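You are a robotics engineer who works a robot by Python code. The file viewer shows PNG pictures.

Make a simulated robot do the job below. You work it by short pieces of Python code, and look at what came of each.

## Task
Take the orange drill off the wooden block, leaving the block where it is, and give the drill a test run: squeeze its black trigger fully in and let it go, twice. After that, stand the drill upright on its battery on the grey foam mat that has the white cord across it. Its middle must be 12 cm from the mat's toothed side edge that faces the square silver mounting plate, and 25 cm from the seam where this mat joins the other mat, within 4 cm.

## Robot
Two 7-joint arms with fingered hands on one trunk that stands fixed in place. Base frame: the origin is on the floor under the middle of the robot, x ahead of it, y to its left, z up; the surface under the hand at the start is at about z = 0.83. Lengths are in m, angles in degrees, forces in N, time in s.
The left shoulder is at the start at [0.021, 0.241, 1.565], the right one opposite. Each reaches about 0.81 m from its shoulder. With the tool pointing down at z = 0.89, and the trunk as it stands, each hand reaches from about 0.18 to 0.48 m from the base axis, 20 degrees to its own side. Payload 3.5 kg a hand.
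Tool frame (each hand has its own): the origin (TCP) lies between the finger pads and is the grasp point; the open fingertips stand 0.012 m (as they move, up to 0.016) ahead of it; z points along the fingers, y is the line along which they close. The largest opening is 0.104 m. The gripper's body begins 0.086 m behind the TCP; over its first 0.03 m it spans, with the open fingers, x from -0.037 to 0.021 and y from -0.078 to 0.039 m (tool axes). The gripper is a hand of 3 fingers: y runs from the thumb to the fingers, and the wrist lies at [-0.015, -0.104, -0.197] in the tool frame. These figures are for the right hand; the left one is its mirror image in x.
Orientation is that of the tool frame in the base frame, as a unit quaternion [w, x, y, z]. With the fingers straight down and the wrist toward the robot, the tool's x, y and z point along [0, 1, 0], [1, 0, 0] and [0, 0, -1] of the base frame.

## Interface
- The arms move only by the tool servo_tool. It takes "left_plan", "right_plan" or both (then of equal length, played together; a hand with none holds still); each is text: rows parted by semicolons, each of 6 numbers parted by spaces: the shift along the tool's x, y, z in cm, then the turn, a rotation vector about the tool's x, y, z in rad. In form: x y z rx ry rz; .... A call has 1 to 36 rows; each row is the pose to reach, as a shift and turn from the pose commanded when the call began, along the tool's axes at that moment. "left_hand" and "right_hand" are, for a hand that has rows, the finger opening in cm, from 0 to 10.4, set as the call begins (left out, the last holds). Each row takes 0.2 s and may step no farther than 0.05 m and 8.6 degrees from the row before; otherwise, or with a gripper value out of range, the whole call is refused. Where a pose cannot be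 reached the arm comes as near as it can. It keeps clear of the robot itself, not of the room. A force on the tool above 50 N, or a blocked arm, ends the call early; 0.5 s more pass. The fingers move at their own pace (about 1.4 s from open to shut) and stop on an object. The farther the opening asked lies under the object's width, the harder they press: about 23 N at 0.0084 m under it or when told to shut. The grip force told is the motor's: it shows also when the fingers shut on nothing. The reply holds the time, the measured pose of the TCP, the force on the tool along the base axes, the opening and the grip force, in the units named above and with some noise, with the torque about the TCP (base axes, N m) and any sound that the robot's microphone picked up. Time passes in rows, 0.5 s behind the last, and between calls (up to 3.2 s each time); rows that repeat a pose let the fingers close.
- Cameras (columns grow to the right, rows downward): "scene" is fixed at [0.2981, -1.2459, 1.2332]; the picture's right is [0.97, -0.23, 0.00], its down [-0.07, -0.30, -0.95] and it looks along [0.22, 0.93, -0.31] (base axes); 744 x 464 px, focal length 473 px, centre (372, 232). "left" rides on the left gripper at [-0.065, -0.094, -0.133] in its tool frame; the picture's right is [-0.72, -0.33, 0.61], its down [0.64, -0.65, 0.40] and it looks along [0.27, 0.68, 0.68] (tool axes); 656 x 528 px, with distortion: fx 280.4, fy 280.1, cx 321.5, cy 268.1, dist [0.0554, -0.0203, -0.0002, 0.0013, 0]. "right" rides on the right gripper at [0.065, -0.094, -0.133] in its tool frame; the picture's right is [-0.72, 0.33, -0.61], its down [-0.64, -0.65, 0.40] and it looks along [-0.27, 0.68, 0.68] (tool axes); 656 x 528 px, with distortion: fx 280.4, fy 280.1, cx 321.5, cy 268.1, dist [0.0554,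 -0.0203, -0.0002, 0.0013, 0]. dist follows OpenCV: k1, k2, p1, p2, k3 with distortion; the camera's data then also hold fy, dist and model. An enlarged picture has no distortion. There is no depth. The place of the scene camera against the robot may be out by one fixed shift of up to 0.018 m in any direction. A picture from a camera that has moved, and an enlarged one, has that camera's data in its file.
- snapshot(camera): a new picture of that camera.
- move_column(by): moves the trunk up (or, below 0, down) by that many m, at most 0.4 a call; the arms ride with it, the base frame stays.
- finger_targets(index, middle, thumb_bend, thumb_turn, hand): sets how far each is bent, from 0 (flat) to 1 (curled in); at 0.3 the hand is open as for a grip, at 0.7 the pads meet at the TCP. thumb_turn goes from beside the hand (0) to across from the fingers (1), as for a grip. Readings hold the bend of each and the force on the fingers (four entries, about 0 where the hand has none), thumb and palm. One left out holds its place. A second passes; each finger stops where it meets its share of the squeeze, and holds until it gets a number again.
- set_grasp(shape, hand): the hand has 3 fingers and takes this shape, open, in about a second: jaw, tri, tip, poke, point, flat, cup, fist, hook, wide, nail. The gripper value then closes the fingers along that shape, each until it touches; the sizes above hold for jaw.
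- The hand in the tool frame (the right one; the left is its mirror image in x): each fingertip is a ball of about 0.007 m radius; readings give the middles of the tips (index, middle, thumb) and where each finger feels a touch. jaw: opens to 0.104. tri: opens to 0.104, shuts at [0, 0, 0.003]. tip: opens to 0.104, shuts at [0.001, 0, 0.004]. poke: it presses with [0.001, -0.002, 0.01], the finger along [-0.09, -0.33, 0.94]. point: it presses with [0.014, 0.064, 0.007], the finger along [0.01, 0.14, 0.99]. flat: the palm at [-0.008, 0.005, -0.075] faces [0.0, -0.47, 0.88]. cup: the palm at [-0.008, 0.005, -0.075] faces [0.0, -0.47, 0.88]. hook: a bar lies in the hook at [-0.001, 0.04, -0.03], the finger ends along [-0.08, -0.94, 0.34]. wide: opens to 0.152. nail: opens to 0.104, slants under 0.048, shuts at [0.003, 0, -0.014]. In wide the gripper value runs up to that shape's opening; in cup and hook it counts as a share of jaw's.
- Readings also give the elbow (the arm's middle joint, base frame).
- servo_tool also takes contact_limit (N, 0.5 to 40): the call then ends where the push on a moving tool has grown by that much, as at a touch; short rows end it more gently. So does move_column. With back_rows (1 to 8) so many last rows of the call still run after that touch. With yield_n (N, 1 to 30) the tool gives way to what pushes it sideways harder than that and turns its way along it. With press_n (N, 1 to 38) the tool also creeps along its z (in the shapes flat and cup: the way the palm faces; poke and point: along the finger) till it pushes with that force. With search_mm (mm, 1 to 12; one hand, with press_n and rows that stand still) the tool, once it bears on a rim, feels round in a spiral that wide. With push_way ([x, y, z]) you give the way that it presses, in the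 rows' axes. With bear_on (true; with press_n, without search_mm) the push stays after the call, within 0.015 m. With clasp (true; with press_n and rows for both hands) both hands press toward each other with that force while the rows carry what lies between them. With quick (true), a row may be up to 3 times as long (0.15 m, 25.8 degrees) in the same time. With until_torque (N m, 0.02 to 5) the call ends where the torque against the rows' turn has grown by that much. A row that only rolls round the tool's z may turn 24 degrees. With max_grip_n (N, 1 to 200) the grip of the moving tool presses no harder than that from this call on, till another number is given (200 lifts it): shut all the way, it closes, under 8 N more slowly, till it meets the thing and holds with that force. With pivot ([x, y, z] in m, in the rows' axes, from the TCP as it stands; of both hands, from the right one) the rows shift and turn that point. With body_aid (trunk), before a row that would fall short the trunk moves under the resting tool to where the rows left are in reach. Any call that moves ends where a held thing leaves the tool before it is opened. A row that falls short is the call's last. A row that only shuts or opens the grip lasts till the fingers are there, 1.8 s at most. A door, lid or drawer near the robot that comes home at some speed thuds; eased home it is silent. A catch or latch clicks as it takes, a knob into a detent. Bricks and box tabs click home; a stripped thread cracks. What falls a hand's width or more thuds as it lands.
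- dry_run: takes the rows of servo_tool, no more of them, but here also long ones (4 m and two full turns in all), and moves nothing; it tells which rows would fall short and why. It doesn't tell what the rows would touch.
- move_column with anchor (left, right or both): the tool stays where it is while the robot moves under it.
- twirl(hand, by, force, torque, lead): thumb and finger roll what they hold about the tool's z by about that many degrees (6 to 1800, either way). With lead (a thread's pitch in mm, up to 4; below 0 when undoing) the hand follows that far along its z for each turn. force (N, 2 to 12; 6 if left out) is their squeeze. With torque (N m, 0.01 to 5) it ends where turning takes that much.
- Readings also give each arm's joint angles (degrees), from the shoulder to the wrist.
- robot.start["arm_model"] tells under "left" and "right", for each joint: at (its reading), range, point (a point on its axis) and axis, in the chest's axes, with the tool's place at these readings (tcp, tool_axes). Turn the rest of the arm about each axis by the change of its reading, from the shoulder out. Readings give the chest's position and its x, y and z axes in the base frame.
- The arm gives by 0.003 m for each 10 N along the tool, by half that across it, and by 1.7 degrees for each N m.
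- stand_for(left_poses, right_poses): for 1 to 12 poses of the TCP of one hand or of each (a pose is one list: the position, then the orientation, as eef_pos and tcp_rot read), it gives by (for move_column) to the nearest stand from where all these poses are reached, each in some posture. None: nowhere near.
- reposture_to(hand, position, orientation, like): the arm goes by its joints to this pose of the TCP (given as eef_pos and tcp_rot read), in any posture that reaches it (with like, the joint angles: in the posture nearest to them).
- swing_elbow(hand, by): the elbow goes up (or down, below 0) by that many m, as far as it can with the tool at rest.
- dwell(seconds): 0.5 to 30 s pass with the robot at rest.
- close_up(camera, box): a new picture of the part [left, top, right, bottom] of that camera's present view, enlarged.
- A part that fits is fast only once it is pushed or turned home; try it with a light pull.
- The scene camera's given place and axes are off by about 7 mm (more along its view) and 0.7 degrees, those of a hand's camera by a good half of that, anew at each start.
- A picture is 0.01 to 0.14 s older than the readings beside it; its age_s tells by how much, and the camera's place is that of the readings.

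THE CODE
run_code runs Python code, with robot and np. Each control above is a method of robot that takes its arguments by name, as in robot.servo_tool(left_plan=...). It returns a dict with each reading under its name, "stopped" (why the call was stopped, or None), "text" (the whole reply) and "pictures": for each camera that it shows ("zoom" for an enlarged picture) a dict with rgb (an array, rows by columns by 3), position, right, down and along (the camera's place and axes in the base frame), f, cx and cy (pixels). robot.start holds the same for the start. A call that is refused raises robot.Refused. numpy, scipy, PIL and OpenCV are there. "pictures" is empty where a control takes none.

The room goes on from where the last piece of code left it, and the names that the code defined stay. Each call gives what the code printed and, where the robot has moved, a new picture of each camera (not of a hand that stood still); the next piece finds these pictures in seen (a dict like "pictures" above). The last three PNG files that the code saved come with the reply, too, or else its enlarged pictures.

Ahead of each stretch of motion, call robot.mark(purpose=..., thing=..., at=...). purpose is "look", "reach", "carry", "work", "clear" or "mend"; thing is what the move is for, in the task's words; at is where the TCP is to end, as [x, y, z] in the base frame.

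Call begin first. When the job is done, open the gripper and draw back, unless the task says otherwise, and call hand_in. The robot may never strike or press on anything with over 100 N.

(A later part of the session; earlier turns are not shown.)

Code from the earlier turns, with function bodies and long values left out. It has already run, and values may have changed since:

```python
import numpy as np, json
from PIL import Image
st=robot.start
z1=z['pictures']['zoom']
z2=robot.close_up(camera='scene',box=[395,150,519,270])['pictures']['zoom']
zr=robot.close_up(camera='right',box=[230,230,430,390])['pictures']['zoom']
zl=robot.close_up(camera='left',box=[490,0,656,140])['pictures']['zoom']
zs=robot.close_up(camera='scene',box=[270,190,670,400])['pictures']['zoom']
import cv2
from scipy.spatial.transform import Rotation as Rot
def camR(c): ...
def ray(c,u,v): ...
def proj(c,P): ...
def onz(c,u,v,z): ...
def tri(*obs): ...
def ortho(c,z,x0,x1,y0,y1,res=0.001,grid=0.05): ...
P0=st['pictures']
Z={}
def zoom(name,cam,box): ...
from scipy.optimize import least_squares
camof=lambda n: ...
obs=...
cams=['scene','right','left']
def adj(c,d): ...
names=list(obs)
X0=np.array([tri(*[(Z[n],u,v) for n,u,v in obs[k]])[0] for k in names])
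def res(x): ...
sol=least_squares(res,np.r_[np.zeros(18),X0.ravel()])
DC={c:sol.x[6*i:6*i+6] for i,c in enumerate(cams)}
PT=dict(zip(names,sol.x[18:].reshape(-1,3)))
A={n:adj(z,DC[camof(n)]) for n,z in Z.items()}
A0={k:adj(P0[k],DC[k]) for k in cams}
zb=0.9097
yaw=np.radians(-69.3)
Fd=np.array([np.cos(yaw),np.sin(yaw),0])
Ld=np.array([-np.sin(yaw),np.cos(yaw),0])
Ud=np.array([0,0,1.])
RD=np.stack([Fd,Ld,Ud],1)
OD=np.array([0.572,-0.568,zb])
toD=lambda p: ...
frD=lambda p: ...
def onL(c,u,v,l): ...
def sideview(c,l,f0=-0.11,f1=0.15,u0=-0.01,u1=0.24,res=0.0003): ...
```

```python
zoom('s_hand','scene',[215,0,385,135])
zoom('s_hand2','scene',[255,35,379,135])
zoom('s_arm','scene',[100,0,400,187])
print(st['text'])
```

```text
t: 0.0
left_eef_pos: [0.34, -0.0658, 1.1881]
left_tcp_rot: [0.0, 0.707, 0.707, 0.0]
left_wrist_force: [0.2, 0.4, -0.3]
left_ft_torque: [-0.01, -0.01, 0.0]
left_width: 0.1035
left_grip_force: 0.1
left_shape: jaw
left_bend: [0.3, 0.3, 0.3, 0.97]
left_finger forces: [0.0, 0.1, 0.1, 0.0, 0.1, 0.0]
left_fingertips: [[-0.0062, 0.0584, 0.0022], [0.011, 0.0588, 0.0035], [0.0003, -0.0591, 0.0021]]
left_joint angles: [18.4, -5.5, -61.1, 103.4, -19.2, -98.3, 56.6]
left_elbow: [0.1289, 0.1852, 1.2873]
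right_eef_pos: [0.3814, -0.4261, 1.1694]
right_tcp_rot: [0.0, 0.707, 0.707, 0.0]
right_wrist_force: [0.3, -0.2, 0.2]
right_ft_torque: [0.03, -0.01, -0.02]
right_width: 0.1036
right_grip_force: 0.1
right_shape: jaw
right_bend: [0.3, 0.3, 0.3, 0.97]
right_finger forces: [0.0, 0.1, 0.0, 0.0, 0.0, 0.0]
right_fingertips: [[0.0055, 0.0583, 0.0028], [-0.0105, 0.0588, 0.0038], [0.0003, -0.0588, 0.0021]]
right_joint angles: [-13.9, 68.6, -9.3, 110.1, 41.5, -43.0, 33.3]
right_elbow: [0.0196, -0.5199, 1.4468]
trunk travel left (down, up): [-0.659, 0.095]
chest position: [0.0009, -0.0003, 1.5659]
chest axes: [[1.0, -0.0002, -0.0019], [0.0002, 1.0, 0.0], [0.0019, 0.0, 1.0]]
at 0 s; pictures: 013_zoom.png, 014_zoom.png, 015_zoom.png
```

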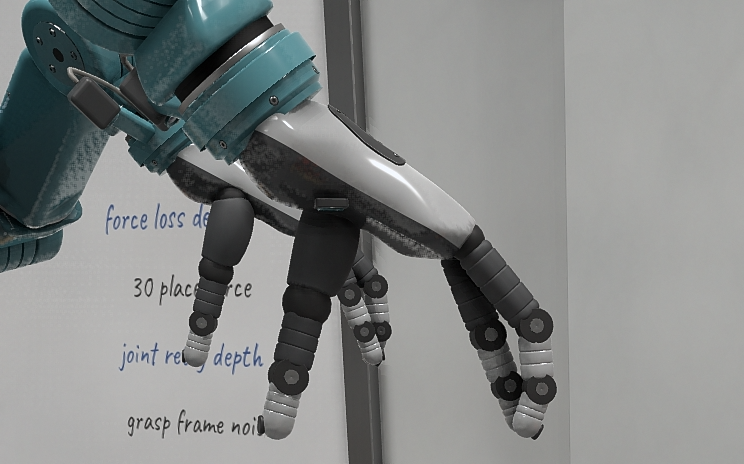

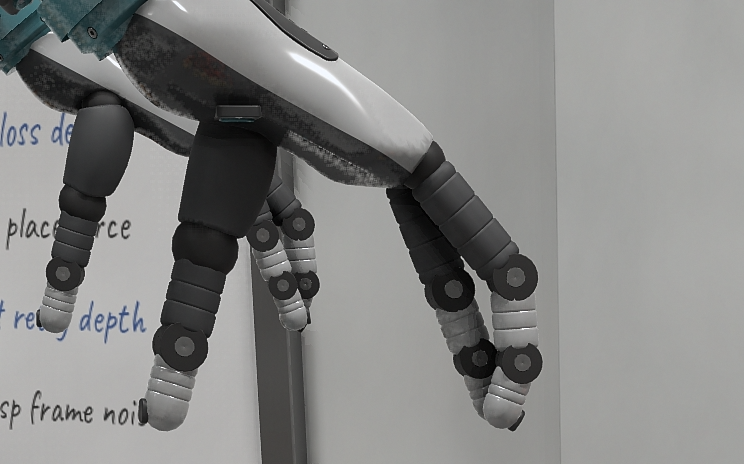

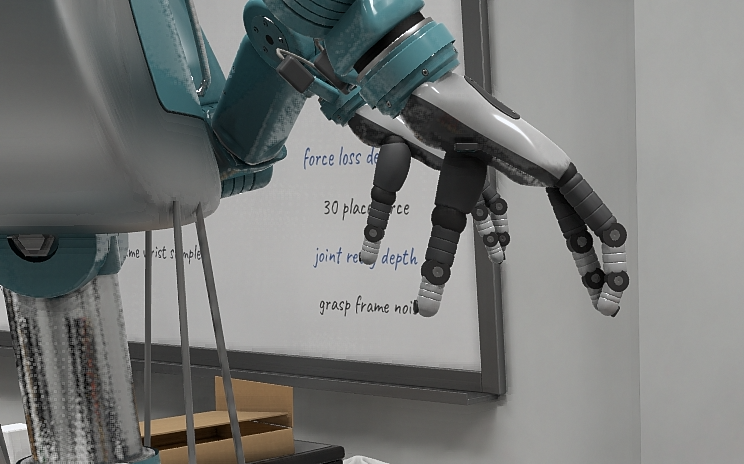

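```python
def Rq(q): q=np.array(q,float); return Rot.from_quat([q[1],q[2],q[3],q[0]]).as_matrix()
def qR(R):
    q=Rot.from_matrix(R).as_quat(); return [float(q[3]),float(q[0]),float(q[1]),float(q[2])]
for n in ('s_hand','s_hand2','s_arm'): A[n]=adj(Z[n],DC['scene'])
pT=np.array(st['right_eef_pos']); RT=Rq(st['right_tcp_rot'])
def toolview(c,pT,RT,x,y0=-0.14,y1=0.10,z0=-0.2,z1=0.03,res=0.00028):
    ys=np.arange(y0,y1,res); zs_=np.arange(z0,z1,res)
    Zz,Y=np.meshgrid(zs_,ys,indexing='ij')
    P=pT+np.stack([np.full(Y.size,x),Y.ravel(),Zz.ravel()],1)@RT.T
    uv=proj(c,P).astype(np.float32)
    im=np.ascontiguousarray(cv2.remap(c['rgb'],uv[:,0].reshape(Y.shape),uv[:,1].reshape(Y.shape),cv2.INTER_CUBIC))
    for y in np.arange(np.ceil(y0/0.02)*0.02,y1,0.02):
        cc=int(round((y-y0)/res)); cv2.line(im,(cc,0),(cc,im.shape[0]),(0,200,255),1); cv2.putText(im,'%d'%round(y*1000),(cc+2,12),0,0.4,(255,0,0),1)
    for u in np.arange(np.ceil(z0/0.02)*0.02,z1,0.02):
        r=int(round((u-z0)/res)); cv2.line(im,(0,r),(im.shape[1],r),(0,200,255),1); cv2.putText(im,'%d'%round(u*1000),(2,r-2),0,0.4,(255,0,0),1)
    return im
Image.fromarray(toolview(A['s_hand'],pT,RT,-0.01)).save('tool0.png')
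tips=np.array(st['right_fingertips'])
print(proj(A['s_hand2'],pT+tips@RT.T))
print(proj(A0['right'],pT+tips@RT.T))
zoom('r_fing','right',[300,180,460,310])
Image.fromarray(Z['r_fing']['rgb']).save('rf.png')
print(proj(adj(Z['r_fing'],DC['right']),pT+tips@RT.T))
```

```text
[[510.8756 397.8957]
 [520.2302 404.0596]
 [189.9904 404.13  ]]
[[332.697  256.8278]
 [346.4679 270.3111]
 [267.7104 416.7817]]
[[ 139.2602  310.8805]
 [ 195.2549  365.8058]
 [-122.5782  954.0782]]
at 0 s; pictures: tool0.png, rf.png
```

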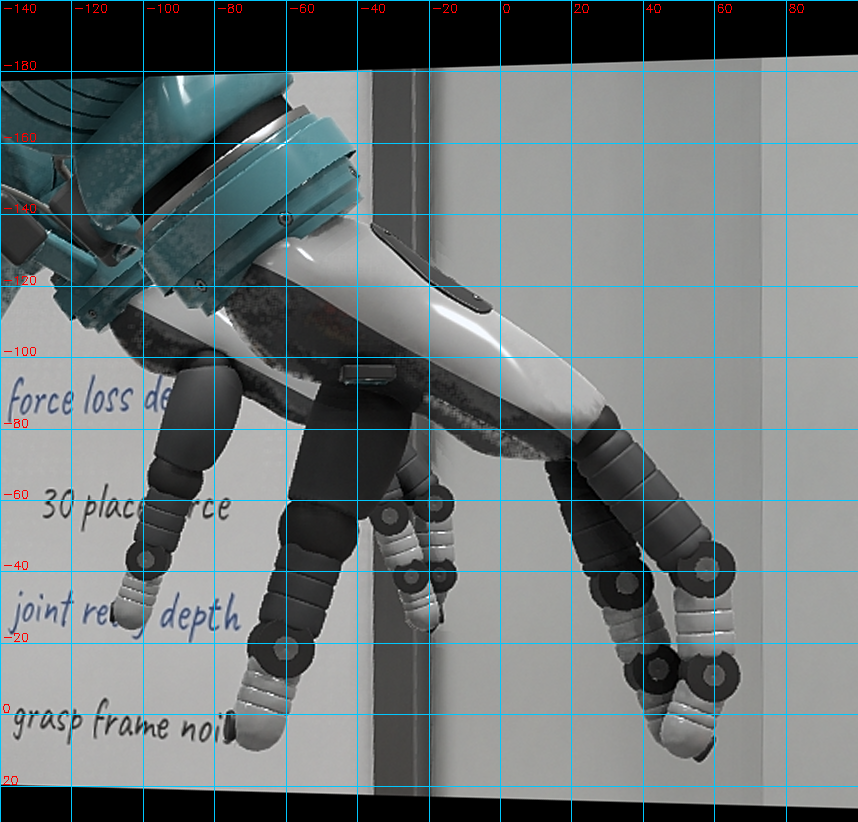

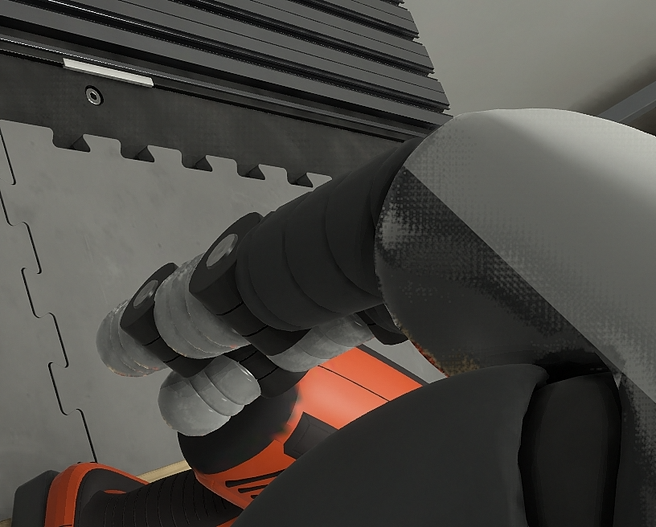

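```python
zoom('r_thumb','right',[215,380,335,476])
zoom('l_thumb','left',[325,380,445,476])
zoom('l_fing','left',[235,205,355,301])
pTl=np.array(st['left_eef_pos']); RTl=Rq(st['left_tcp_rot']); tipsl=np.array(st['left_fingertips'])
print(proj(Z['r_thumb'],pT+tips@RT.T)[2],proj(Z['l_thumb'],pTl+tipsl@RTl.T)[2],proj(Z['l_fing'],pTl+tipsl@RTl.T)[:2])
print(proj(Z['s_hand2'],pTl+tipsl@RTl.T),proj(Z['s_hand2'],pT+tips@RT.T))
print([Z[k]['f'] for k in ('r_thumb','l_thumb','l_fing','r_fing')])
```

```text
[310.5315 246.719 ] [263.4269 248.4912] [[403.4916 294.9821]
 [322.9272 375.8996]]
[[288.4412 297.0481]
 [286.4214 298.2823]
 [ 51.8019 298.5876]] [[485.474  388.3873]
 [494.3816 394.6575]
 [164.4295 393.7163]]
[1551.9, 1558.2, 1538.3, 1141.4]
at 0 s; pictures: 017_zoom.png, 018_zoom.png, 019_zoom.png
```

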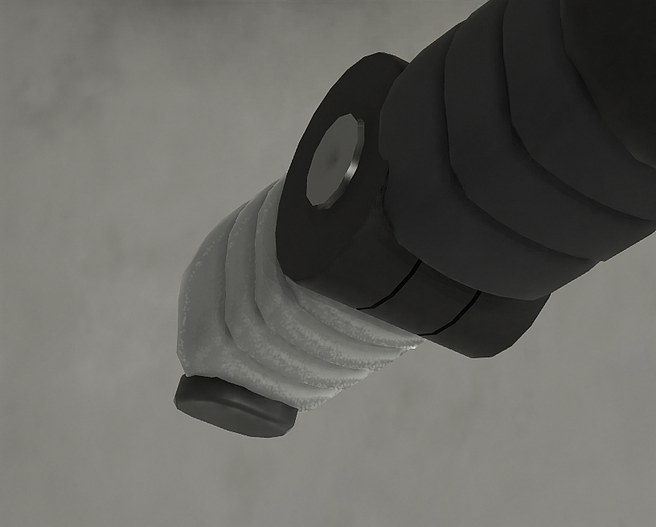

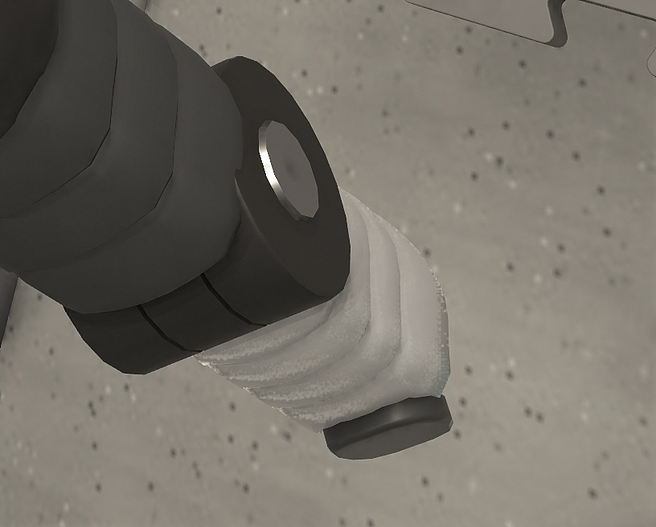

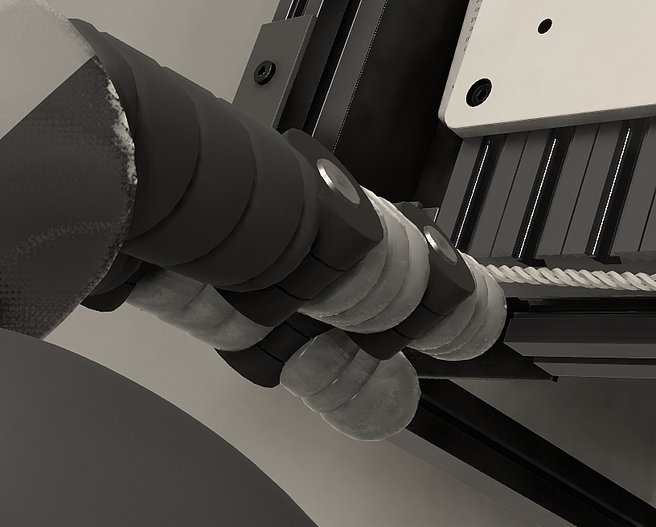

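```python
tipobs=[('s_hand2','R',2,168,409),('s_hand2','R',1,503,408),('s_hand2','L',2,56,318),('s_hand2','L',1,293,317),
        ('r_thumb','R',2,262,305),('l_thumb','L',2,365,322),('l_fing','L',0,456,308),('l_fing','L',1,370,390),('r_fing','R',0,132,341),('r_fing','R',1,196,398)]
def res2(x):
    D={c:x[6*i:6*i+6] for i,c in enumerate(cams)}; off=x[18:24].reshape(2,3); X=x[24:].reshape(-1,3); r=[]
    for n,h,i,u,v in tipobs:
        o=off[0] if i==2 else off[1]
        p=(pT+RT@(tips[i]+o)) if h=='R' else (pTl+RTl@(tipsl[i]+o*[-1,1,1]))
        c=adj(Z[n],D[camof(n)]); dist=(p-c['position'])@np.array(c['along'])
        r+=list((proj(c,p)[0]-[u,v])/c['f']*dist/0.0012)
    for k,p in zip(names,X):
        for n,u,v in obs[k]:
            r+=list((proj(adj(Z[n],D[camof(n)]),p)[0]-[u,v])/1.5)
    r+=list(off.ravel()/0.002)
    r+=list(D['scene'][:3]/0.010)+list(D['scene'][3:]/np.radians(0.5))
    for c in ('right','left'): r+=list(D[c][:3]/0.004)+list(D[c][3:]/np.radians(0.35))
    zz=[X[names.index(k)][2] for k in ('seam0','bb_near','bb_far')]
    r+=[(zz[0]-zz[1])/0.001,(zz[1]-zz[2])/0.001]
    zz=[X[names.index(k)][2] for k in ('h1','h2','h3','h4','c','a1','a2','a3','a4')]
    r+=list((np.array(zz)-np.mean(zz))/0.001)
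    return np.array(r)
sol=least_squares(res2,np.r_[np.zeros(24),X0.ravel()])
DC={c:sol.x[6*i:6*i+6] for i,c in enumerate(cams)}
for c in cams: print(c,DC[c][:3].round(4),np.degrees(DC[c][3:]).round(2))
print('off',sol.x[18:24])
PT=dict(zip(names,sol.x[24:].reshape(-1,3)))
for k in names: print(k,PT[k].round(4))
print(sol.cost, sol.fun[:20].round(1))
cov=np.linalg.inv(sol.jac.T@sol.jac); i=24+3*names.index('screw_h'); print(np.sqrt(np.diag(cov)[i:i+3]))
```

```text
scene [-0.0019  0.0022 -0.003 ] [0.57 0.18 0.05]
right [ 0.0028 -0.0003  0.0027] [-0.17  0.01  0.1 ]
left [ 0.006   0.0043 -0.0003] [ 0.32 -0.53  0.32]
off [ 0.0001 -0.0018  0.0002 -0.0005 -0.0004  0.0002]
h1 [0.8869 0.0054 0.8361]
h2 [ 1.0252 -0.1321  0.8359]
h3 [ 0.8945 -0.2623  0.8358]
h4 [ 0.7566 -0.1246  0.8359]
c [ 0.8889 -0.1262  0.8359]
a1 [ 0.8897 -0.0424  0.836 ]
a2 [ 0.9722 -0.1247  0.8359]
a3 [ 0.8874 -0.2092  0.8358]
a4 [ 0.8049 -0.1266  0.836 ]
sc1 [ 0.6765 -0.1476  0.8117]
sc2 [ 0.9913 -0.4634  0.8105]
seam0 [ 0.8784 -0.4153  0.8242]
bt_near [ 0.4747 -0.5472  0.9088]
bb_near [ 0.4755 -0.5476  0.8245]
bt_far [ 0.5246 -0.4791  0.91  ]
bb_far [ 0.5258 -0.4801  0.8244]
crack [ 0.5107 -0.496   0.909 ]
screw_h [ 0.551  -0.553   0.9773]
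screw_b [ 0.528  -0.5486  0.9499]
12.827819114299292 [ 0.3  0.2  0.   0.3  0.  -0.2  0.  -0.5  0.  -0.4 -0.1  0.3 -0.1 -0.   0.2  0.   0.5  0.1 -0.6 -0.2]
[0.0022 0.0022 0.0023]
at 0 s; pictures: none, as the robot has not moved
```

```python
A={n:adj(z,DC[camof(n)]) for n,z in Z.items()}
A0={k:adj(P0[k],DC[k]) for k in cams}
zb=0.9093; zm=0.8244
sR=PT['screw_b']; sF=onz(A['s_batt'],340,239,sR[2]); sL=onz(A['l_drill'],545,68,sR[2])
print(sR,sF,sL,np.degrees(np.arctan2(*(sF-sR)[[1,0]])),np.degrees(np.arctan2(*(sL-sR)[[1,0]]))-90,np.linalg.norm(sL-sR))
bp=[(n,u,v,onz(A[n],u,v,zb)) for n,u,v in [('s_batt',160,276),('s_batt',375,388),('s_batt',410,389),('s_batt',570,336),('r_drill',245,360),('r_drill',338,389),('l_drill',535,196),('l_drill',655,186)]]
for i in range(0,8,2): d=bp[i+1][3]-bp[i][3]; print(bp[i][3],bp[i+1][3],np.degrees(np.arctan2(d[1],d[0])))
OD=np.array([0.578,-0.566,zb])
for p in [sR,sF,sL,PT['screw_h']]+[b[3] for b in bp]: print(toD(p))
for l in (0,-0.002,-0.004):
    print(l,'front seam',onL(A['s_batt'],505,260,l),onL(A['s_batt'],481,189,l),'rear seam',onL(A['r_drill'],262,268,l),onL(A['r_drill'],282,264,l),'top seam',onL(A['r_fing'],318,366,l),onL(A['r_fing'],390,399,l),'chuck',onL(A['s_handle'],684,86,l))
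```

```text
[ 0.528  -0.5486  0.9499] [ 0.5524 -0.6155  0.9499] [ 0.598  -0.5241  0.9499] -69.98195408318482 -70.7126706185019 0.07413611626439377
[ 0.5303 -0.5378  0.9093] [ 0.5618 -0.6203  0.9093] -69.06748005416465
[ 0.5703 -0.623   0.9093] [ 0.6247 -0.6029  0.9093] 20.313092121107218
[ 0.5318 -0.5482  0.9093] [ 0.5538 -0.6077  0.9093] -69.72272936403316
[ 0.5895 -0.5154  0.9093] [ 0.5579 -0.5247  0.9093] -163.69523737251086
[-0.034  -0.0406  0.0406]
[ 0.0373 -0.0415  0.0406]
[-0.0322  0.0335  0.0406]
[-0.0217 -0.0206  0.068 ]
[-0.0433 -0.0347  0.    ]
[ 0.045  -0.0343  0.    ]
[ 0.0506 -0.0273  0.    ]
[0.051  0.0306 0.    ]
[-0.033  -0.0369  0.    ]
[ 0.0305 -0.0374  0.    ]
[-0.0433  0.0287  0.    ]
[-0.0458 -0.0042  0.    ]
0 front seam [0.0549 0.     0.0309] [ 0.045  -0.      0.0474] rear seam [-0.0487 -0.      0.0319] [-0.0442 -0.      0.0431] top seam [-0.0606  0.      0.194 ] [-0.0287 -0.      0.1962] chuck [ 0.1104 -0.      0.1676]
-0.002 front seam [ 0.0568 -0.002   0.032 ] [ 0.0469 -0.002   0.0484] rear seam [-0.0512 -0.002   0.0356] [-0.0468 -0.002   0.0466] top seam [-0.0629 -0.002   0.196 ] [-0.0314 -0.002   0.1982] chuck [ 0.1121 -0.002   0.1682]
-0.004 front seam [ 0.0587 -0.004   0.0332] [ 0.0489 -0.004   0.0495] rear seam [-0.0537 -0.004   0.0392] [-0.0493 -0.004   0.0502] top seam [-0.0653 -0.004   0.1981] [-0.0342 -0.004   0.2003] chuck [ 0.1138 -0.004   0.1688]
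at 0 s; pictures: none, as the robot has not moved
```

```python
yaw=np.radians(-69.7)
Fd=np.array([np.cos(yaw),np.sin(yaw),0]); Ld=np.array([-np.sin(yaw),np.cos(yaw),0])
RD=np.stack([Fd,Ld,Ud],1); OD=np.array([0.5759,-0.5689,zb])
toT=lambda p:(p-pT)@RT
def onX(c,u,v,x):
    o,d=ray(c,u,v); t=(x-(o-pT)@RT[:,0])/(d@RT[:,0]); return toT(o+t*d)
def joint(o1,o2,w):
    f=lambda p:np.r_[proj(A[o1[0]],pT+RT@(p+[w,0,0]))[0]-o1[1:],(proj(A[o2[0]],pT+RT@(p-[w,0,0]))[0]-o2[1:])]
    s=least_squares(f,[0,0.04,-0.03]); return s.x,s.fun.round(1)
print('idx PIP',joint(('r_fing',223,249),('s_hand2',453,289),0.008))
print('idx DIP',joint(('r_fing',146,293),('s_hand2',480,357),0.0075))
print('thumb IP',joint(('r_thumb',335,162),('s_hand2',184,346),0.009))
print('mid PIP',onX(A['s_hand2'],515,277,-0.02),'DIP',onX(A['s_hand2'],522,362,-0.019),'MCP',onX(A['s_hand2'],418,163,-0.012))
print('thumb MCP',onX(A['s_hand2'],205,243,0.0),'base',onX(A['s_hand2'],240,125,0.0))
Image.fromarray(toolview(A['s_hand'],pT,RT,-0.005)).save('tool0.png')
Image.fromarray(sideview(A['s_handle'],0.0,-0.07,0.05,0.04,0.16,0.00015)).save('side0.png')
for l in (-0.008,):
  print(l,'trig near side', [onL(A['s_handle'],u,v,l) for u,v in [(338,152),(335,222),(392,160),(378,195),(380,236)]])
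  print(l,'trig far side', [onL(A['s_handle'],u,v,-l) for u,v in [(430,160),(419,195),(421,225)]])
print('ledge',onL(A['s_handle'],309,235,-0.012),onL(A['s_handle'],358,252,-0.012),onL(A['s_handle'],423,236,0.012),onL(A['s_handle'],358,260,-0.012))
print('upper screw',onL(A['s_handle'],246,162,-0.016),'fwd/rev',onL(A['s_handle'],277,124,-0.02), toD(PT['screw_h']))
print('cams in drill frame',toD(A['s_handle']['position']),toD(A['r_drill']['position']))
zoom('r_handle','right',[295,270,385,342]); A['r_handle']=adj(Z['r_handle'],DC['right'])
Image.fromarray(Z['r_handle']['rgb']).save('rh.png')
```

```text
idx PIP (array([ 0.0084,  0.0426, -0.0374]), array([ 0.5, -0.5, -1. ,  1.4]))
idx DIP (array([ 0.0068,  0.0515, -0.0132]), array([ 0.8, -0.8, -1.5,  1.9]))
thumb IP (array([ 0.001 , -0.0551, -0.0196]), array([ 0.3, -0.5, -2.6,  1. ]))
mid PIP [-0.02    0.0621 -0.0423] DIP [-0.019   0.0642 -0.0129] MCP [-0.012   0.03   -0.0807]
thumb MCP [ 0.     -0.0444 -0.0544] base [ 0.     -0.03   -0.0934]
-0.008 trig near side [array([ 0.007 , -0.008 ,  0.1317]), array([ 0.007 , -0.008 ,  0.1128]), array([ 0.027 , -0.008 ,  0.1339]), array([ 0.0225, -0.008 ,  0.1237]), array([ 0.024 , -0.008 ,  0.1131])]
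-0.008 trig far side [array([0.0242, 0.008 , 0.1309]), array([0.0209, 0.008 , 0.1208]), array([0.0222, 0.008 , 0.113 ])]
ledge [ 0.0016 -0.012   0.1086] [ 0.0204 -0.012   0.1087] [0.0191 0.012  0.1086] [ 0.0205 -0.012   0.1065]
upper screw [-0.0197 -0.016   0.1243] fwd/rev [-0.0034 -0.02    0.1387] [-0.0235 -0.0178  0.068 ]
cams in drill frame [ 0.5358 -0.4965  0.3209] [-0.2954 -0.196   0.3954]
at 0 s; pictures: tool0.png, side0.png, rh.png
```

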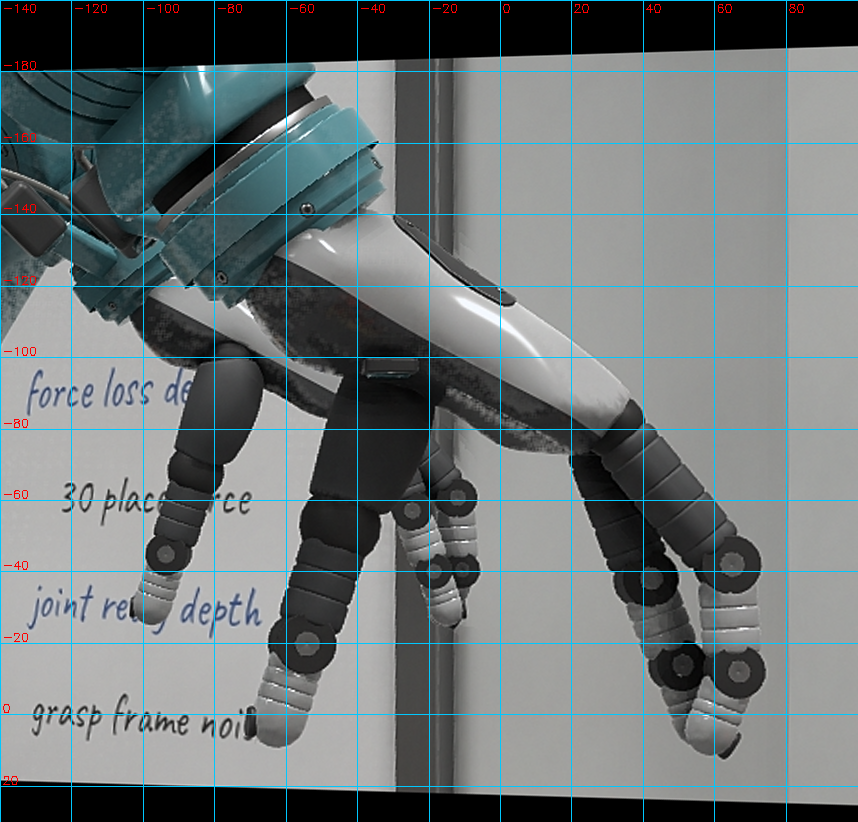

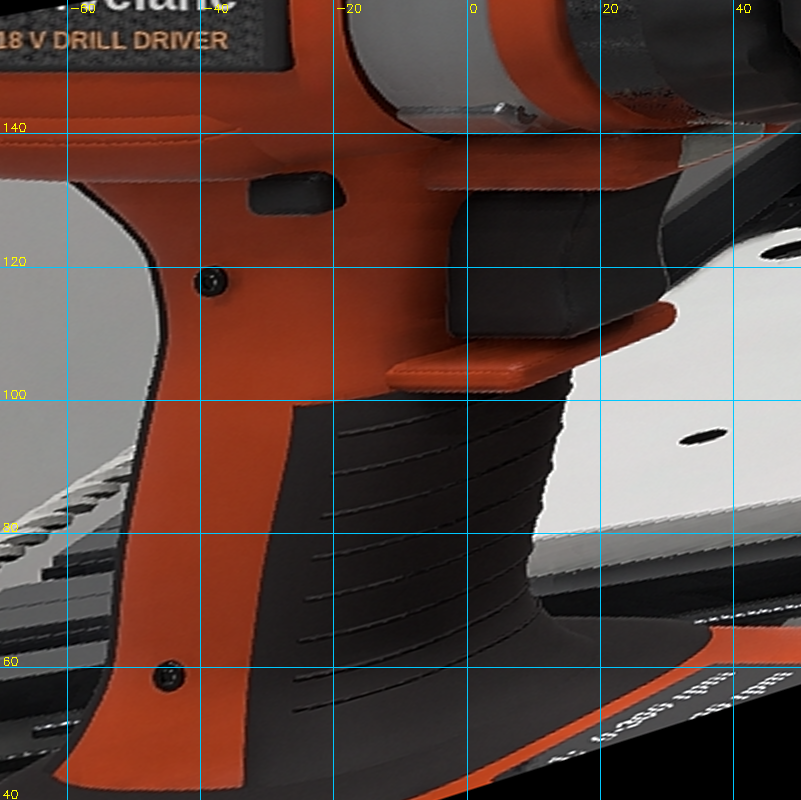

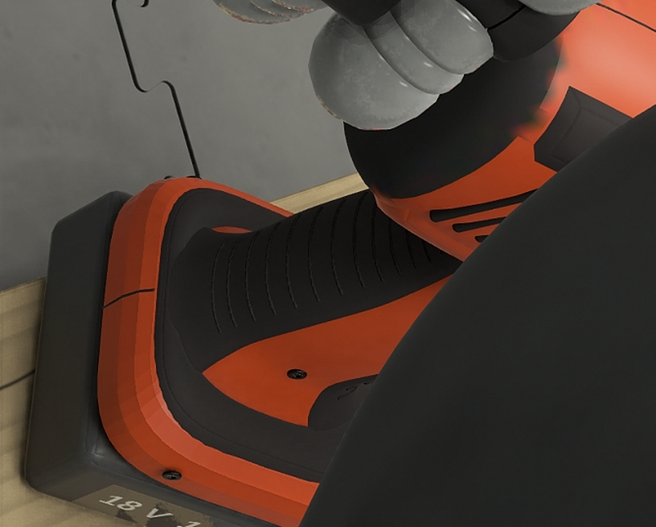

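```python
from scipy.spatial.transform import Slerp
# mat geometry from the left/right cameras
lp=[(467,99.5),(532,78),(527,91),(574,76),(572,62),(625,44),(620,58)]
seam=np.array([onz(A['l_plate'],u,v,zm) for u,v in lp]+[onz(A['l_drill'],u,v,zm) for u,v in [(33,340),(101,315),(95,333),(162,311),(162,292),(242,264),(236,283),(316,257),(312,240),(407,205),(400,225),(478,200)]])
print(seam[:,:2].T)
tipsE=np.array([onz(A['r_plate'],u,v,zm) for u,v in [(20,349),(44,355),(101,365),(157,375),(208,384),(254,393),(298,399),(338,406),(375,413),(410,419),(443,425),(474,430),(503,435),(542,441),(578,447)]])
rootE=np.array([onz(A['r_plate'],u,v,zm) for u,v in [(44,375),(100,384),(160,393),(208,401),(258,408),(298,415),(341,421),(376,427),(413,432),(444,438),(477,443),(503,447)]])
def line(P):
    m=P[:,:2].mean(0); u,s,vt=np.linalg.svd(P[:,:2]-m); return m,vt[0]
mt,dt=line(tipsE); mr,dr=line(rootE); print(mt,dt,mr,dr)
e=dt*np.sign(dt[1]); n=np.array([-e[1],e[0]]); n*=-np.sign(n[0])
print('e',e,'n',n,'tooth depth',(mr-mt)@n)
sv=(seam[:,:2]-mt)@e; print(sv, (seam[:,:2]-mt)@n)
s_mid=(sv[1:].max()+sv[1:].min())/2
goal=mt+e*(s_mid+0.25)+n*(0.12+0.5*((mr-mt)@n))
print('goal',goal)
RG=np.stack([Ud,Fd,Ld],1)
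pG=frD([-0.016,0.002,0.108]); pPre=frD([-0.010,-0.07,0.108])
pPl=np.r_[goal,zm]+RD@np.array([-0.016-0.006,0.002,0.108])
print(pG,pPre,pPl)
print(robot.stand_for(right_poses=[list(p)+qR(RG) for p in (pPre,pG,pG+[0,0,0.04],pPl,pPl+[0,0,0.12],pPl-0.1*Ld)]))
```

```text
[[ 0.8784  0.8413  0.8337  0.809   0.8226  0.7969  0.7892  0.8206  0.7967  0.7889  0.7659  0.7771  0.7519  0.7443  0.7204  0.7312  0.7066  0.6996  0.6795]
 [-0.4153 -0.4489 -0.4383 -0.4604 -0.4699 -0.4937 -0.4829 -0.4691 -0.4934 -0.483  -0.5042 -0.5141 -0.5382 -0.5278 -0.5493 -0.5574 -0.5827 -0.5724 -0.59  ]]
[ 0.7357 -0.2722] [ 0.704  -0.7102] [ 0.7103 -0.2673] [ 0.7067 -0.7075]
e [-0.704   0.7102] n [-0.7102 -0.704 ] tooth depth 0.014578819665880427
[-0.2021 -0.1998 -0.187  -0.1853 -0.2016 -0.2004 -0.1874 -0.1997 -0.2001 -0.1872 -0.186  -0.201  -0.2003 -0.1876 -0.186  -0.1995 -0.2001 -0.1878 -0.1862] [-0.0006  0.0494  0.0473  0.0804  0.0774  0.1124  0.1103  0.0783  0.1124  0.1105  0.1418  0.1409  0.1757  0.1738  0.2059  0.2039  0.2393  0.2369  0.2636]
goal [ 0.6055 -0.3217]
[ 0.5722 -0.5532  1.0173] [ 0.5068 -0.5838  1.0173] [ 0.5997 -0.3003  0.9324]
{'stopped': None, 'text': 'by: -0.4', 'by': -0.4, 'pictures': {}}
at 0 s; pictures: scene
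```

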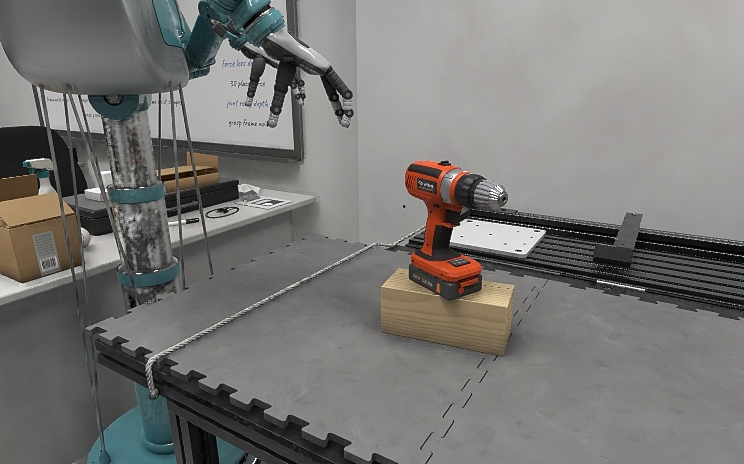

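```python
for nm,p in dict(pre=pPre,g=pG,lift=pG+[0,0,0.04],pl=pPl,above=pPl+[0,0,0.12],ret=pPl-0.1*Ld).items():
    print(nm,robot.stand_for(right_poses=[list(p)+qR(RG)])['text'])
AM=st['arm_model']
def fk(q,side='right'):
    m=AM[side]; T=np.eye(4); pts=[]
    for i in range(7):
        a=np.array(m['axis'][i]); a/=np.linalg.norm(a); p=np.array(m['point'][i]); R=Rot.from_rotvec(a*np.radians(q[i]-m['at'][i])).as_matrix()
        pts.append(T[:3,:3]@p+T[:3,3])
        Ti=np.eye(4); Ti[:3,:3]=R; Ti[:3,3]=p-R@p; T=T@Ti
    return T[:3,:3]@np.array(m['tcp'])+T[:3,3],T[:3,:3]@np.array(m['tool_axes']).T,np.array(pts)
def ik(p,R,q0,cz,side='right',w=0.002):
    rg=np.array(AM[side]['range'])
    def f(q):
        a,b,_=fk(q,side); return np.r_[(a+[0,0,cz]-p)*100,Rot.from_matrix(b.T@R).as_rotvec()*20,(q-q0)*w]
    s=least_squares(f,np.clip(q0,rg[:,0]+1,rg[:,1]-1),bounds=(rg[:,0],rg[:,1])); return s.x,np.linalg.norm(s.fun[:6])
q0=np.array(st['right_joint angles'])
for dz in (-0.24,-0.28,-0.32):
    q=q0.copy(); print(dz)
    for t in np.linspace(0,1,6)[1:]: q,er=ik(pT,RT,q,1.566+dz*t)
    print('anch',q.round(0),round(er,3),fk(q)[2][3]+[0,0,1.566+dz])
    sl=Slerp([0,1],Rot.from_matrix([RT,RG]))
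    for t in np.linspace(0,1,11)[1:]: q,er=ik(pT+(pPre-pT)*t,sl(t).as_matrix(),q,1.566+dz)
    print('pre',q.round(0),round(er,3),fk(q)[2][3]+[0,0,1.566+dz])
    for nm,p in dict(g=pG,above=pPl+[0,0,0.12],pl=pPl,ret=pPl-0.1*Ld).items():
        q,er=ik(p,RG,q,1.566+dz); print(nm,q.round(0),round(er,3),fk(q)[2][3]+[0,0,1.566+dz])
```

```text
pre by: -0.3
g by: -0.4
lift by: -0.3
pl by: -0.4
above by: -0.3
ret by: -0.3
-0.24
anch [-20.  80.  35. 123.  73. -75.  28.] 0.0 [ 0.0291 -0.5402  1.2823]
pre [ 12.  18.  44.  64. 102. -31. -10.] 0.001 [ 0.1002 -0.3514  1.0557]
g [ 23.  15.  42.  54. 102. -28. -18.] 0.001 [ 0.1524 -0.3392  1.072 ]
above [ 10.  -1.   6.  87. 120.  12. -33.] 0.004 [ 0.1002 -0.2408  1.0338]
pl [ 22. -14.  41.  53. 135. -26. -75.] 0.004 [ 0.1531 -0.1851  1.0595]
ret [  2. -12.  31.  77. 136. -21. -59.] 0.001 [ 0.0545 -0.192   1.0289]
-0.28
anch [-16.  84.  38. 121.  78. -78.  28.] 0.0 [ 0.0371 -0.5422  1.2636]
pre [  9.  20.  40.  73.  93. -26.   7.] 0.001 [ 0.0838 -0.3606  1.0153]
g [ 19.  18.  35.  65.  90. -22.   2.] 0.0 [ 0.1347 -0.3477  1.0269]
above [ 11.  11.  -5.  94. 131.  26. -32.] 0.004 [ 0.1022 -0.2949  0.9995]
pl [ 15.  19. -26.  67.  92.  35.  27.] 0.004 [ 0.1221 -0.3275  1.0143]
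ret [ -3.  28. -21.  88.  95.  37.  25.] 0.001 [ 0.0311 -0.3739  1.0142]
-0.32
anch [-13.  88.  39. 118.  84. -81.  27.] 0.0 [ 0.0437 -0.5425  1.2498]
pre [  6.  24.  37.  81.  81. -23.  27.] 0.001 [ 0.0694 -0.3777  0.9804]
g [ 17.  21.  30.  74.  73. -19.  27.] 0.0 [ 0.1222 -0.3629  0.9884]
above [ 20. -23.  30. 100.  17. -22.  45.] 0.005 [ 0.1385 -0.1357  0.9876]
pl [12. -8. 17. 78. 23.  3. 55.] 0.002 [ 0.1095 -0.2054  0.9587]
ret [-6. -4. 17. 97. 28. -1. 60.] 0.0 [ 0.0178 -0.2252  0.9434]
at 0 s; pictures: scene
```

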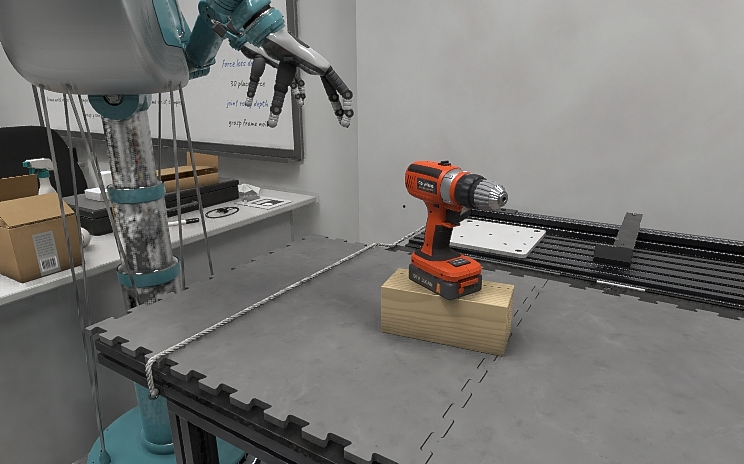

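```python
def rows(p0,R0,poses):
    out=[]
    for p,R in poses:
        d=R0.T@(np.array(p)-p0)*100; r=Rot.from_matrix(R0.T@R).as_rotvec()
        out.append(' '.join('%.3f'%a for a in d)+' '+' '.join('%.5f'%a for a in r))
    return '; '.join(out)
Rz=lambda a:Rot.from_euler('z',a,degrees=True).as_matrix()
for dz in (0.26,0.30):
  for a in (0,-20,25):
    up=np.array([0,0,dz]); sl=Slerp([0,1],Rot.from_matrix([RT,RG]))
    P=[(pT+up,RT)]+[(pT+(pPre-pT)*t+up,sl(t).as_matrix()) for t in (0.33,0.66,1)]+[(pG+up,RG),(pG+up+[0,0,0.035],RG),(pPl+up+[0,0,0.12],Rz(a)@RG),(pPl+up,Rz(a)@RG),(pPl+up-0.1*Rz(a)@Ld,Rz(a)@RG)]
    print(dz,a,robot.dry_run(right_plan=rows(pT,RT,P))['text'])
```

```text
0.26 0 right hand would fall short: row 7, 8, 9 (row 7: the arm would meet the robot's body; short by 0.057 m and 0.0 degrees; another posture of the arm reaches the last pose; with body_aid the robot looks for a place from which the rows are in reach)
right fingertips at the last pose, as now bent (base frame): [[0.528, -0.387, 1.199], [0.529, -0.387, 1.182], [0.486, -0.277, 1.193]]
0.26 -20 right hand would fall short: row 8, 9 (row 8: joint 7 at its end (1 is at the shoulder); short by 0.096 m and 0.0 degrees; another posture of the arm reaches the last pose; with body_aid the robot looks for a place from which the rows are in reach)
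right fingertips at the last pose, as now bent (base frame): [[0.502, -0.357, 1.199], [0.503, -0.358, 1.182], [0.501, -0.24, 1.192]]
0.26 25 every row is in reach
right fingertips at the last pose, as now bent (base frame): [[0.572, -0.408, 1.199], [0.573, -0.408, 1.182], [0.488, -0.327, 1.193]]
0.3 0 every row is in reach
right fingertips at the last pose, as now bent (base frame): [[0.528, -0.387, 1.239], [0.529, -0.387, 1.222], [0.487, -0.277, 1.233]]
0.3 -20 every row is in reach
right fingertips at the last pose, as now bent (base frame): [[0.502, -0.357, 1.239], [0.503, -0.358, 1.222], [0.501, -0.24, 1.232]]
0.3 25 every row is in reach
right fingertips at the last pose, as now bent (base frame): [[0.572, -0.408, 1.239], [0.573, -0.408, 1.222], [0.488, -0.327, 1.233]]
at 0 s; pictures: scene
```

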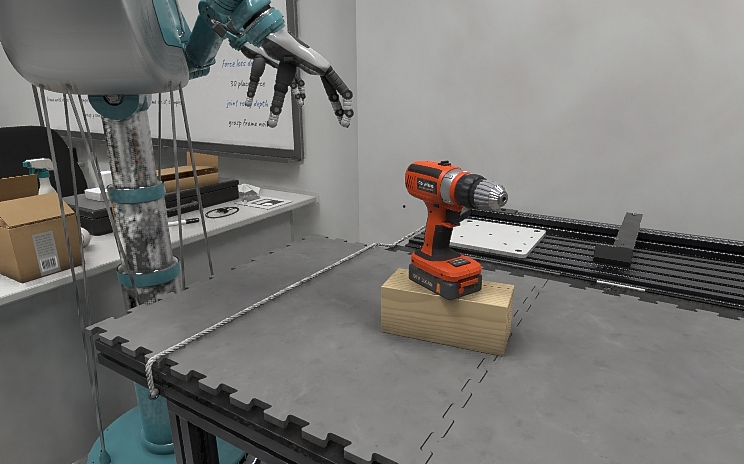

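```python
robot.mark(purpose='reach',thing='orange drill',at=[float(a) for a in pG])
r=robot.move_column(by=-0.28,anchor='right')
print(r['text'])
```

```text
t: 4.7
left_eef_pos: [0.3402, -0.0661, 0.9082]
left_tcp_rot: [0.001, 0.707, 0.707, 0.0]
left_wrist_force: [0.3, -0.1, -0.4]
left_ft_torque: [0.0, -0.04, 0.0]
left_width: 0.1035
left_grip_force: 0.1
left_shape: jaw
left_bend: [0.3, 0.3, 0.3, 0.97]
left_finger forces: [0.1, 0.1, 0.1, 0.1, 0.1, 0.1]
left_fingertips: [[-0.0062, 0.0584, 0.0022], [0.011, 0.0588, 0.0035], [0.0003, -0.0591, 0.0021]]
left_joint angles: [27.2, -1.6, -70.0, 106.8, -14.0, -103.0, 66.2]
left_elbow: [0.1698, 0.2041, 1.0135]
right_eef_pos: [0.3803, -0.4253, 1.1721]
right_tcp_rot: [0.0, 0.707, 0.707, 0.0]
right_wrist_force: [0.0, 1.0, -0.3]
right_ft_torque: [0.02, -0.05, -0.02]
right_width: 0.1036
right_grip_force: 0.0
right_shape: jaw
right_bend: [0.3, 0.3, 0.3, 0.97]
right_finger forces: [0.0, 0.0, 0.1, 0.0, 0.0, 0.0]
right_fingertips: [[0.0055, 0.0583, 0.0028], [-0.0105, 0.0588, 0.0038], [0.0003, -0.0588, 0.0021]]
right_joint angles: [-23.6, 79.0, 52.3, 126.0, 78.6, -82.4, 27.3]
right_elbow: [0.045, -0.5426, 1.2468]
trunk travel left (down, up): [-0.379, 0.375]
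chest position: [0.0254, -0.0005, 1.288]
chest axes: [[0.9974, 0.0, -0.0714], [0.0, 1.0, 0.0], [0.0714, 0.0, 0.9974]]
at 5 s; pictures: scene, left
```

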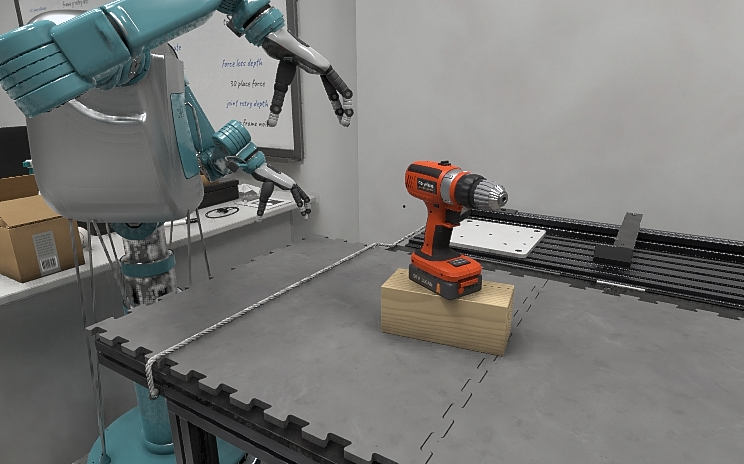

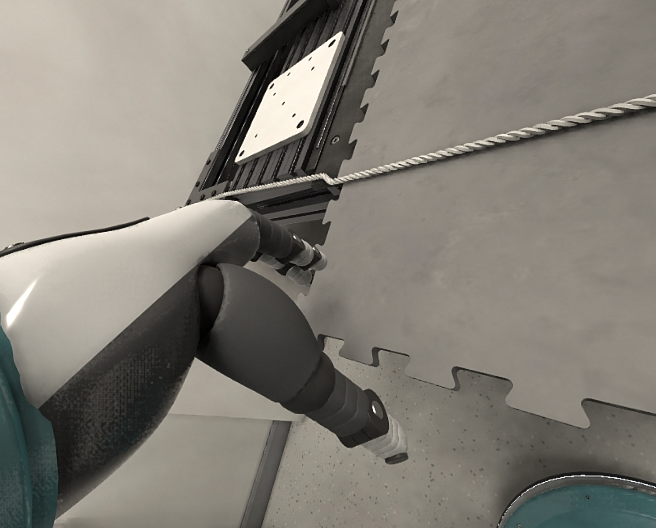

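```python
def cur(r): return np.array(r['right_eef_pos']),Rq(r['right_tcp_rot'])
p0,R0=cur(r)
ss=lambda t:np.clip(t,0,1)**2*(3-2*np.clip(t,0,1))
def bez(P,t):
    P=[np.array(p,float) for p in P]
    while len(P)>1: P=[a+(b-a)*t for a,b in zip(P[:-1],P[1:])]
    return P[0]
N=22; sl=Slerp([0,1],Rot.from_matrix([R0,RG]))
path=[(bez([p0,pPre-0.05*Ld+[0,0,0.03],pPre],ss(i/N)),sl(ss(i/N)).as_matrix()) for i in range(1,N+1)]
HP=np.array([[0.006,0.059,0.003],[-0.011,0.059,0.004],[0,-0.06,0.002],[-0.011,0.065,-0.013],[-0.011,0.063,-0.042],[0.008,0.043,-0.037],[0,-0.055,-0.02],[0,-0.044,-0.054],[0.011,0.027,-0.078],[-0.011,0.03,-0.08],[0,0,-0.085],[0.065,-0.094,-0.133]])
def segd(p,a,b):
    a=np.array(a);b=np.array(b);t=np.clip((p-a)@(b-a)/((b-a)@(b-a)),0,1);return np.linalg.norm(p-a-t*(b-a))
def drilld(p):
    q=toD(p); box=lambda c,h:np.linalg.norm(np.maximum(np.abs(q-c)-h,0))
    return min(segd(q,[-0.06,0,0.168],[0.09,0,0.168])-0.032,segd(q,[-0.02,0,0.05],[-0.013,0,0.14])-0.022,box([0,0,0.028],np.array([0.055,0.038,0.028])),box([0.012,0,0.12],np.array([0.012,0.012,0.015])))
for p,R in path[::3]+path[-1:]: print(p,round(min(drilld(p+R@h) for h in HP),3))
print(max(np.degrees(Rot.from_matrix(a[1].T@b[1]).magnitude()) for a,b in zip(path[:-1],path[1:])))
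Rpl=Rz(24.7)
print(robot.dry_run(right_plan=rows(p0,R0,path+[(pG,RG),(pG+[0,0,0.035],RG),(pPl+[0,0,0.12],Rpl@RG),(pPl,Rpl@RG),(pPl-0.1*Rpl@Ld,Rpl@RG)]))['text'])
```

```text
[ 0.3813 -0.4274  1.1706] 0.131
[ 0.3939 -0.4545  1.1511] 0.101
[ 0.4165 -0.4984  1.1178] 0.063
[ 0.443  -0.5412  1.082 ] 0.044
[ 0.4682 -0.5707  1.0518] 0.042
[ 0.4886 -0.5837  1.0314] 0.047
[ 0.5019 -0.5851  1.0206] 0.052
[ 0.5068 -0.5838  1.0173] 0.05
[ 0.5068 -0.5838  1.0173] 0.05
7.415317549677467
every row is in reach
right fingertips at the last pose, as now bent (base frame): [[0.572, -0.409, 0.936], [0.574, -0.409, 0.919], [0.489, -0.327, 0.93]]
at 5 s; pictures: scene
```

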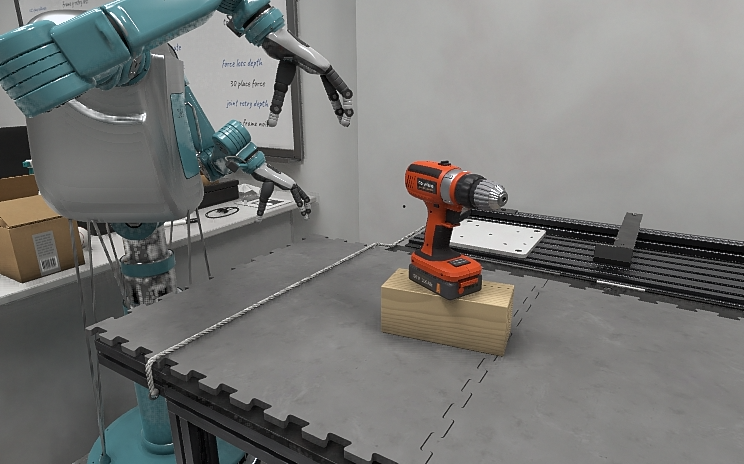

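```python
def show(r,keys=('t','right_eef_pos','right_tcp_rot','right_wrist_force','right_ft_torque','right_width','right_grip_force','right_bend','right_finger forces','right_fingertips','right_joint angles','right_elbow')):
    print('\n'.join(l for l in r['text'].split('\n') if not l.startswith('left_') and not l.startswith('chest axes')))
    print('stopped',r['stopped'])
robot.mark(purpose='reach',thing='orange drill',at=[float(a) for a in pG])
r=robot.servo_tool(right_plan=rows(p0,R0,path),right_hand=10.4)
show(r); r1=r
print(toD(cur(r)[0]), np.degrees(Rot.from_matrix(RG.T@cur(r)[1]).as_rotvec()))
```

```text
t: 9.2
right_eef_pos: [0.5075, -0.5828, 1.0155]
right_tcp_rot: [-0.126, 0.697, 0.126, 0.695]
right_wrist_force: [-0.1, -0.2, 0.2]
right_ft_torque: [0.0, 0.04, -0.01]
right_width: 0.1039
right_grip_force: 0.1
right_shape: jaw
right_bend: [0.3, 0.3, 0.3, 0.97]
right_finger forces: [0.0, 0.1, 0.0, 0.1, 0.1, 0.0]
right_fingertips: [[0.0055, 0.0583, 0.0028], [-0.0105, 0.0588, 0.0038], [0.0003, -0.0588, 0.0021]]
right_joint angles: [6.2, 21.3, 39.0, 78.2, 97.1, -24.3, 8.6]
right_elbow: [0.0792, -0.369, 1.0104]
right joints allow a turn about the tool's z of: [0.0, 0.0]
trunk travel left (down, up): [-0.379, 0.375]
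chest position: [0.0259, 0.0003, 1.2864]
stopped None
[-0.0107 -0.069   0.1062] [ 0.2227 -0.1595  0.0286]
at 9 s; pictures: scene, right
```

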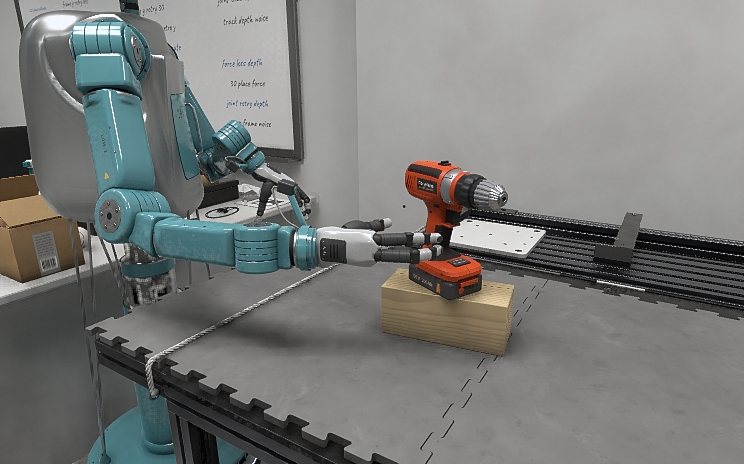

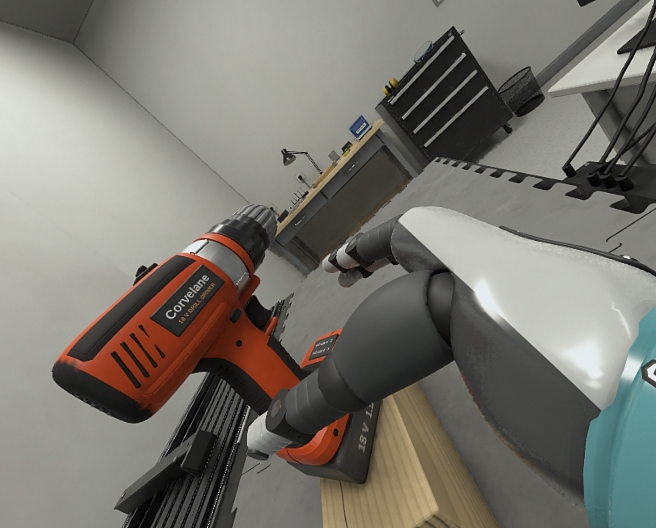

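```python
zoom('r2_handle','right',[190,260,330,372])
zoom('r2_all','right',[130,190,400,490])
zoom('s2_hand','scene',[375,185,499,262])
p1,R1=cur(r1)
```

```text
at 9 s; pictures: 043_zoom.png, 044_zoom.png, 045_zoom.png
```

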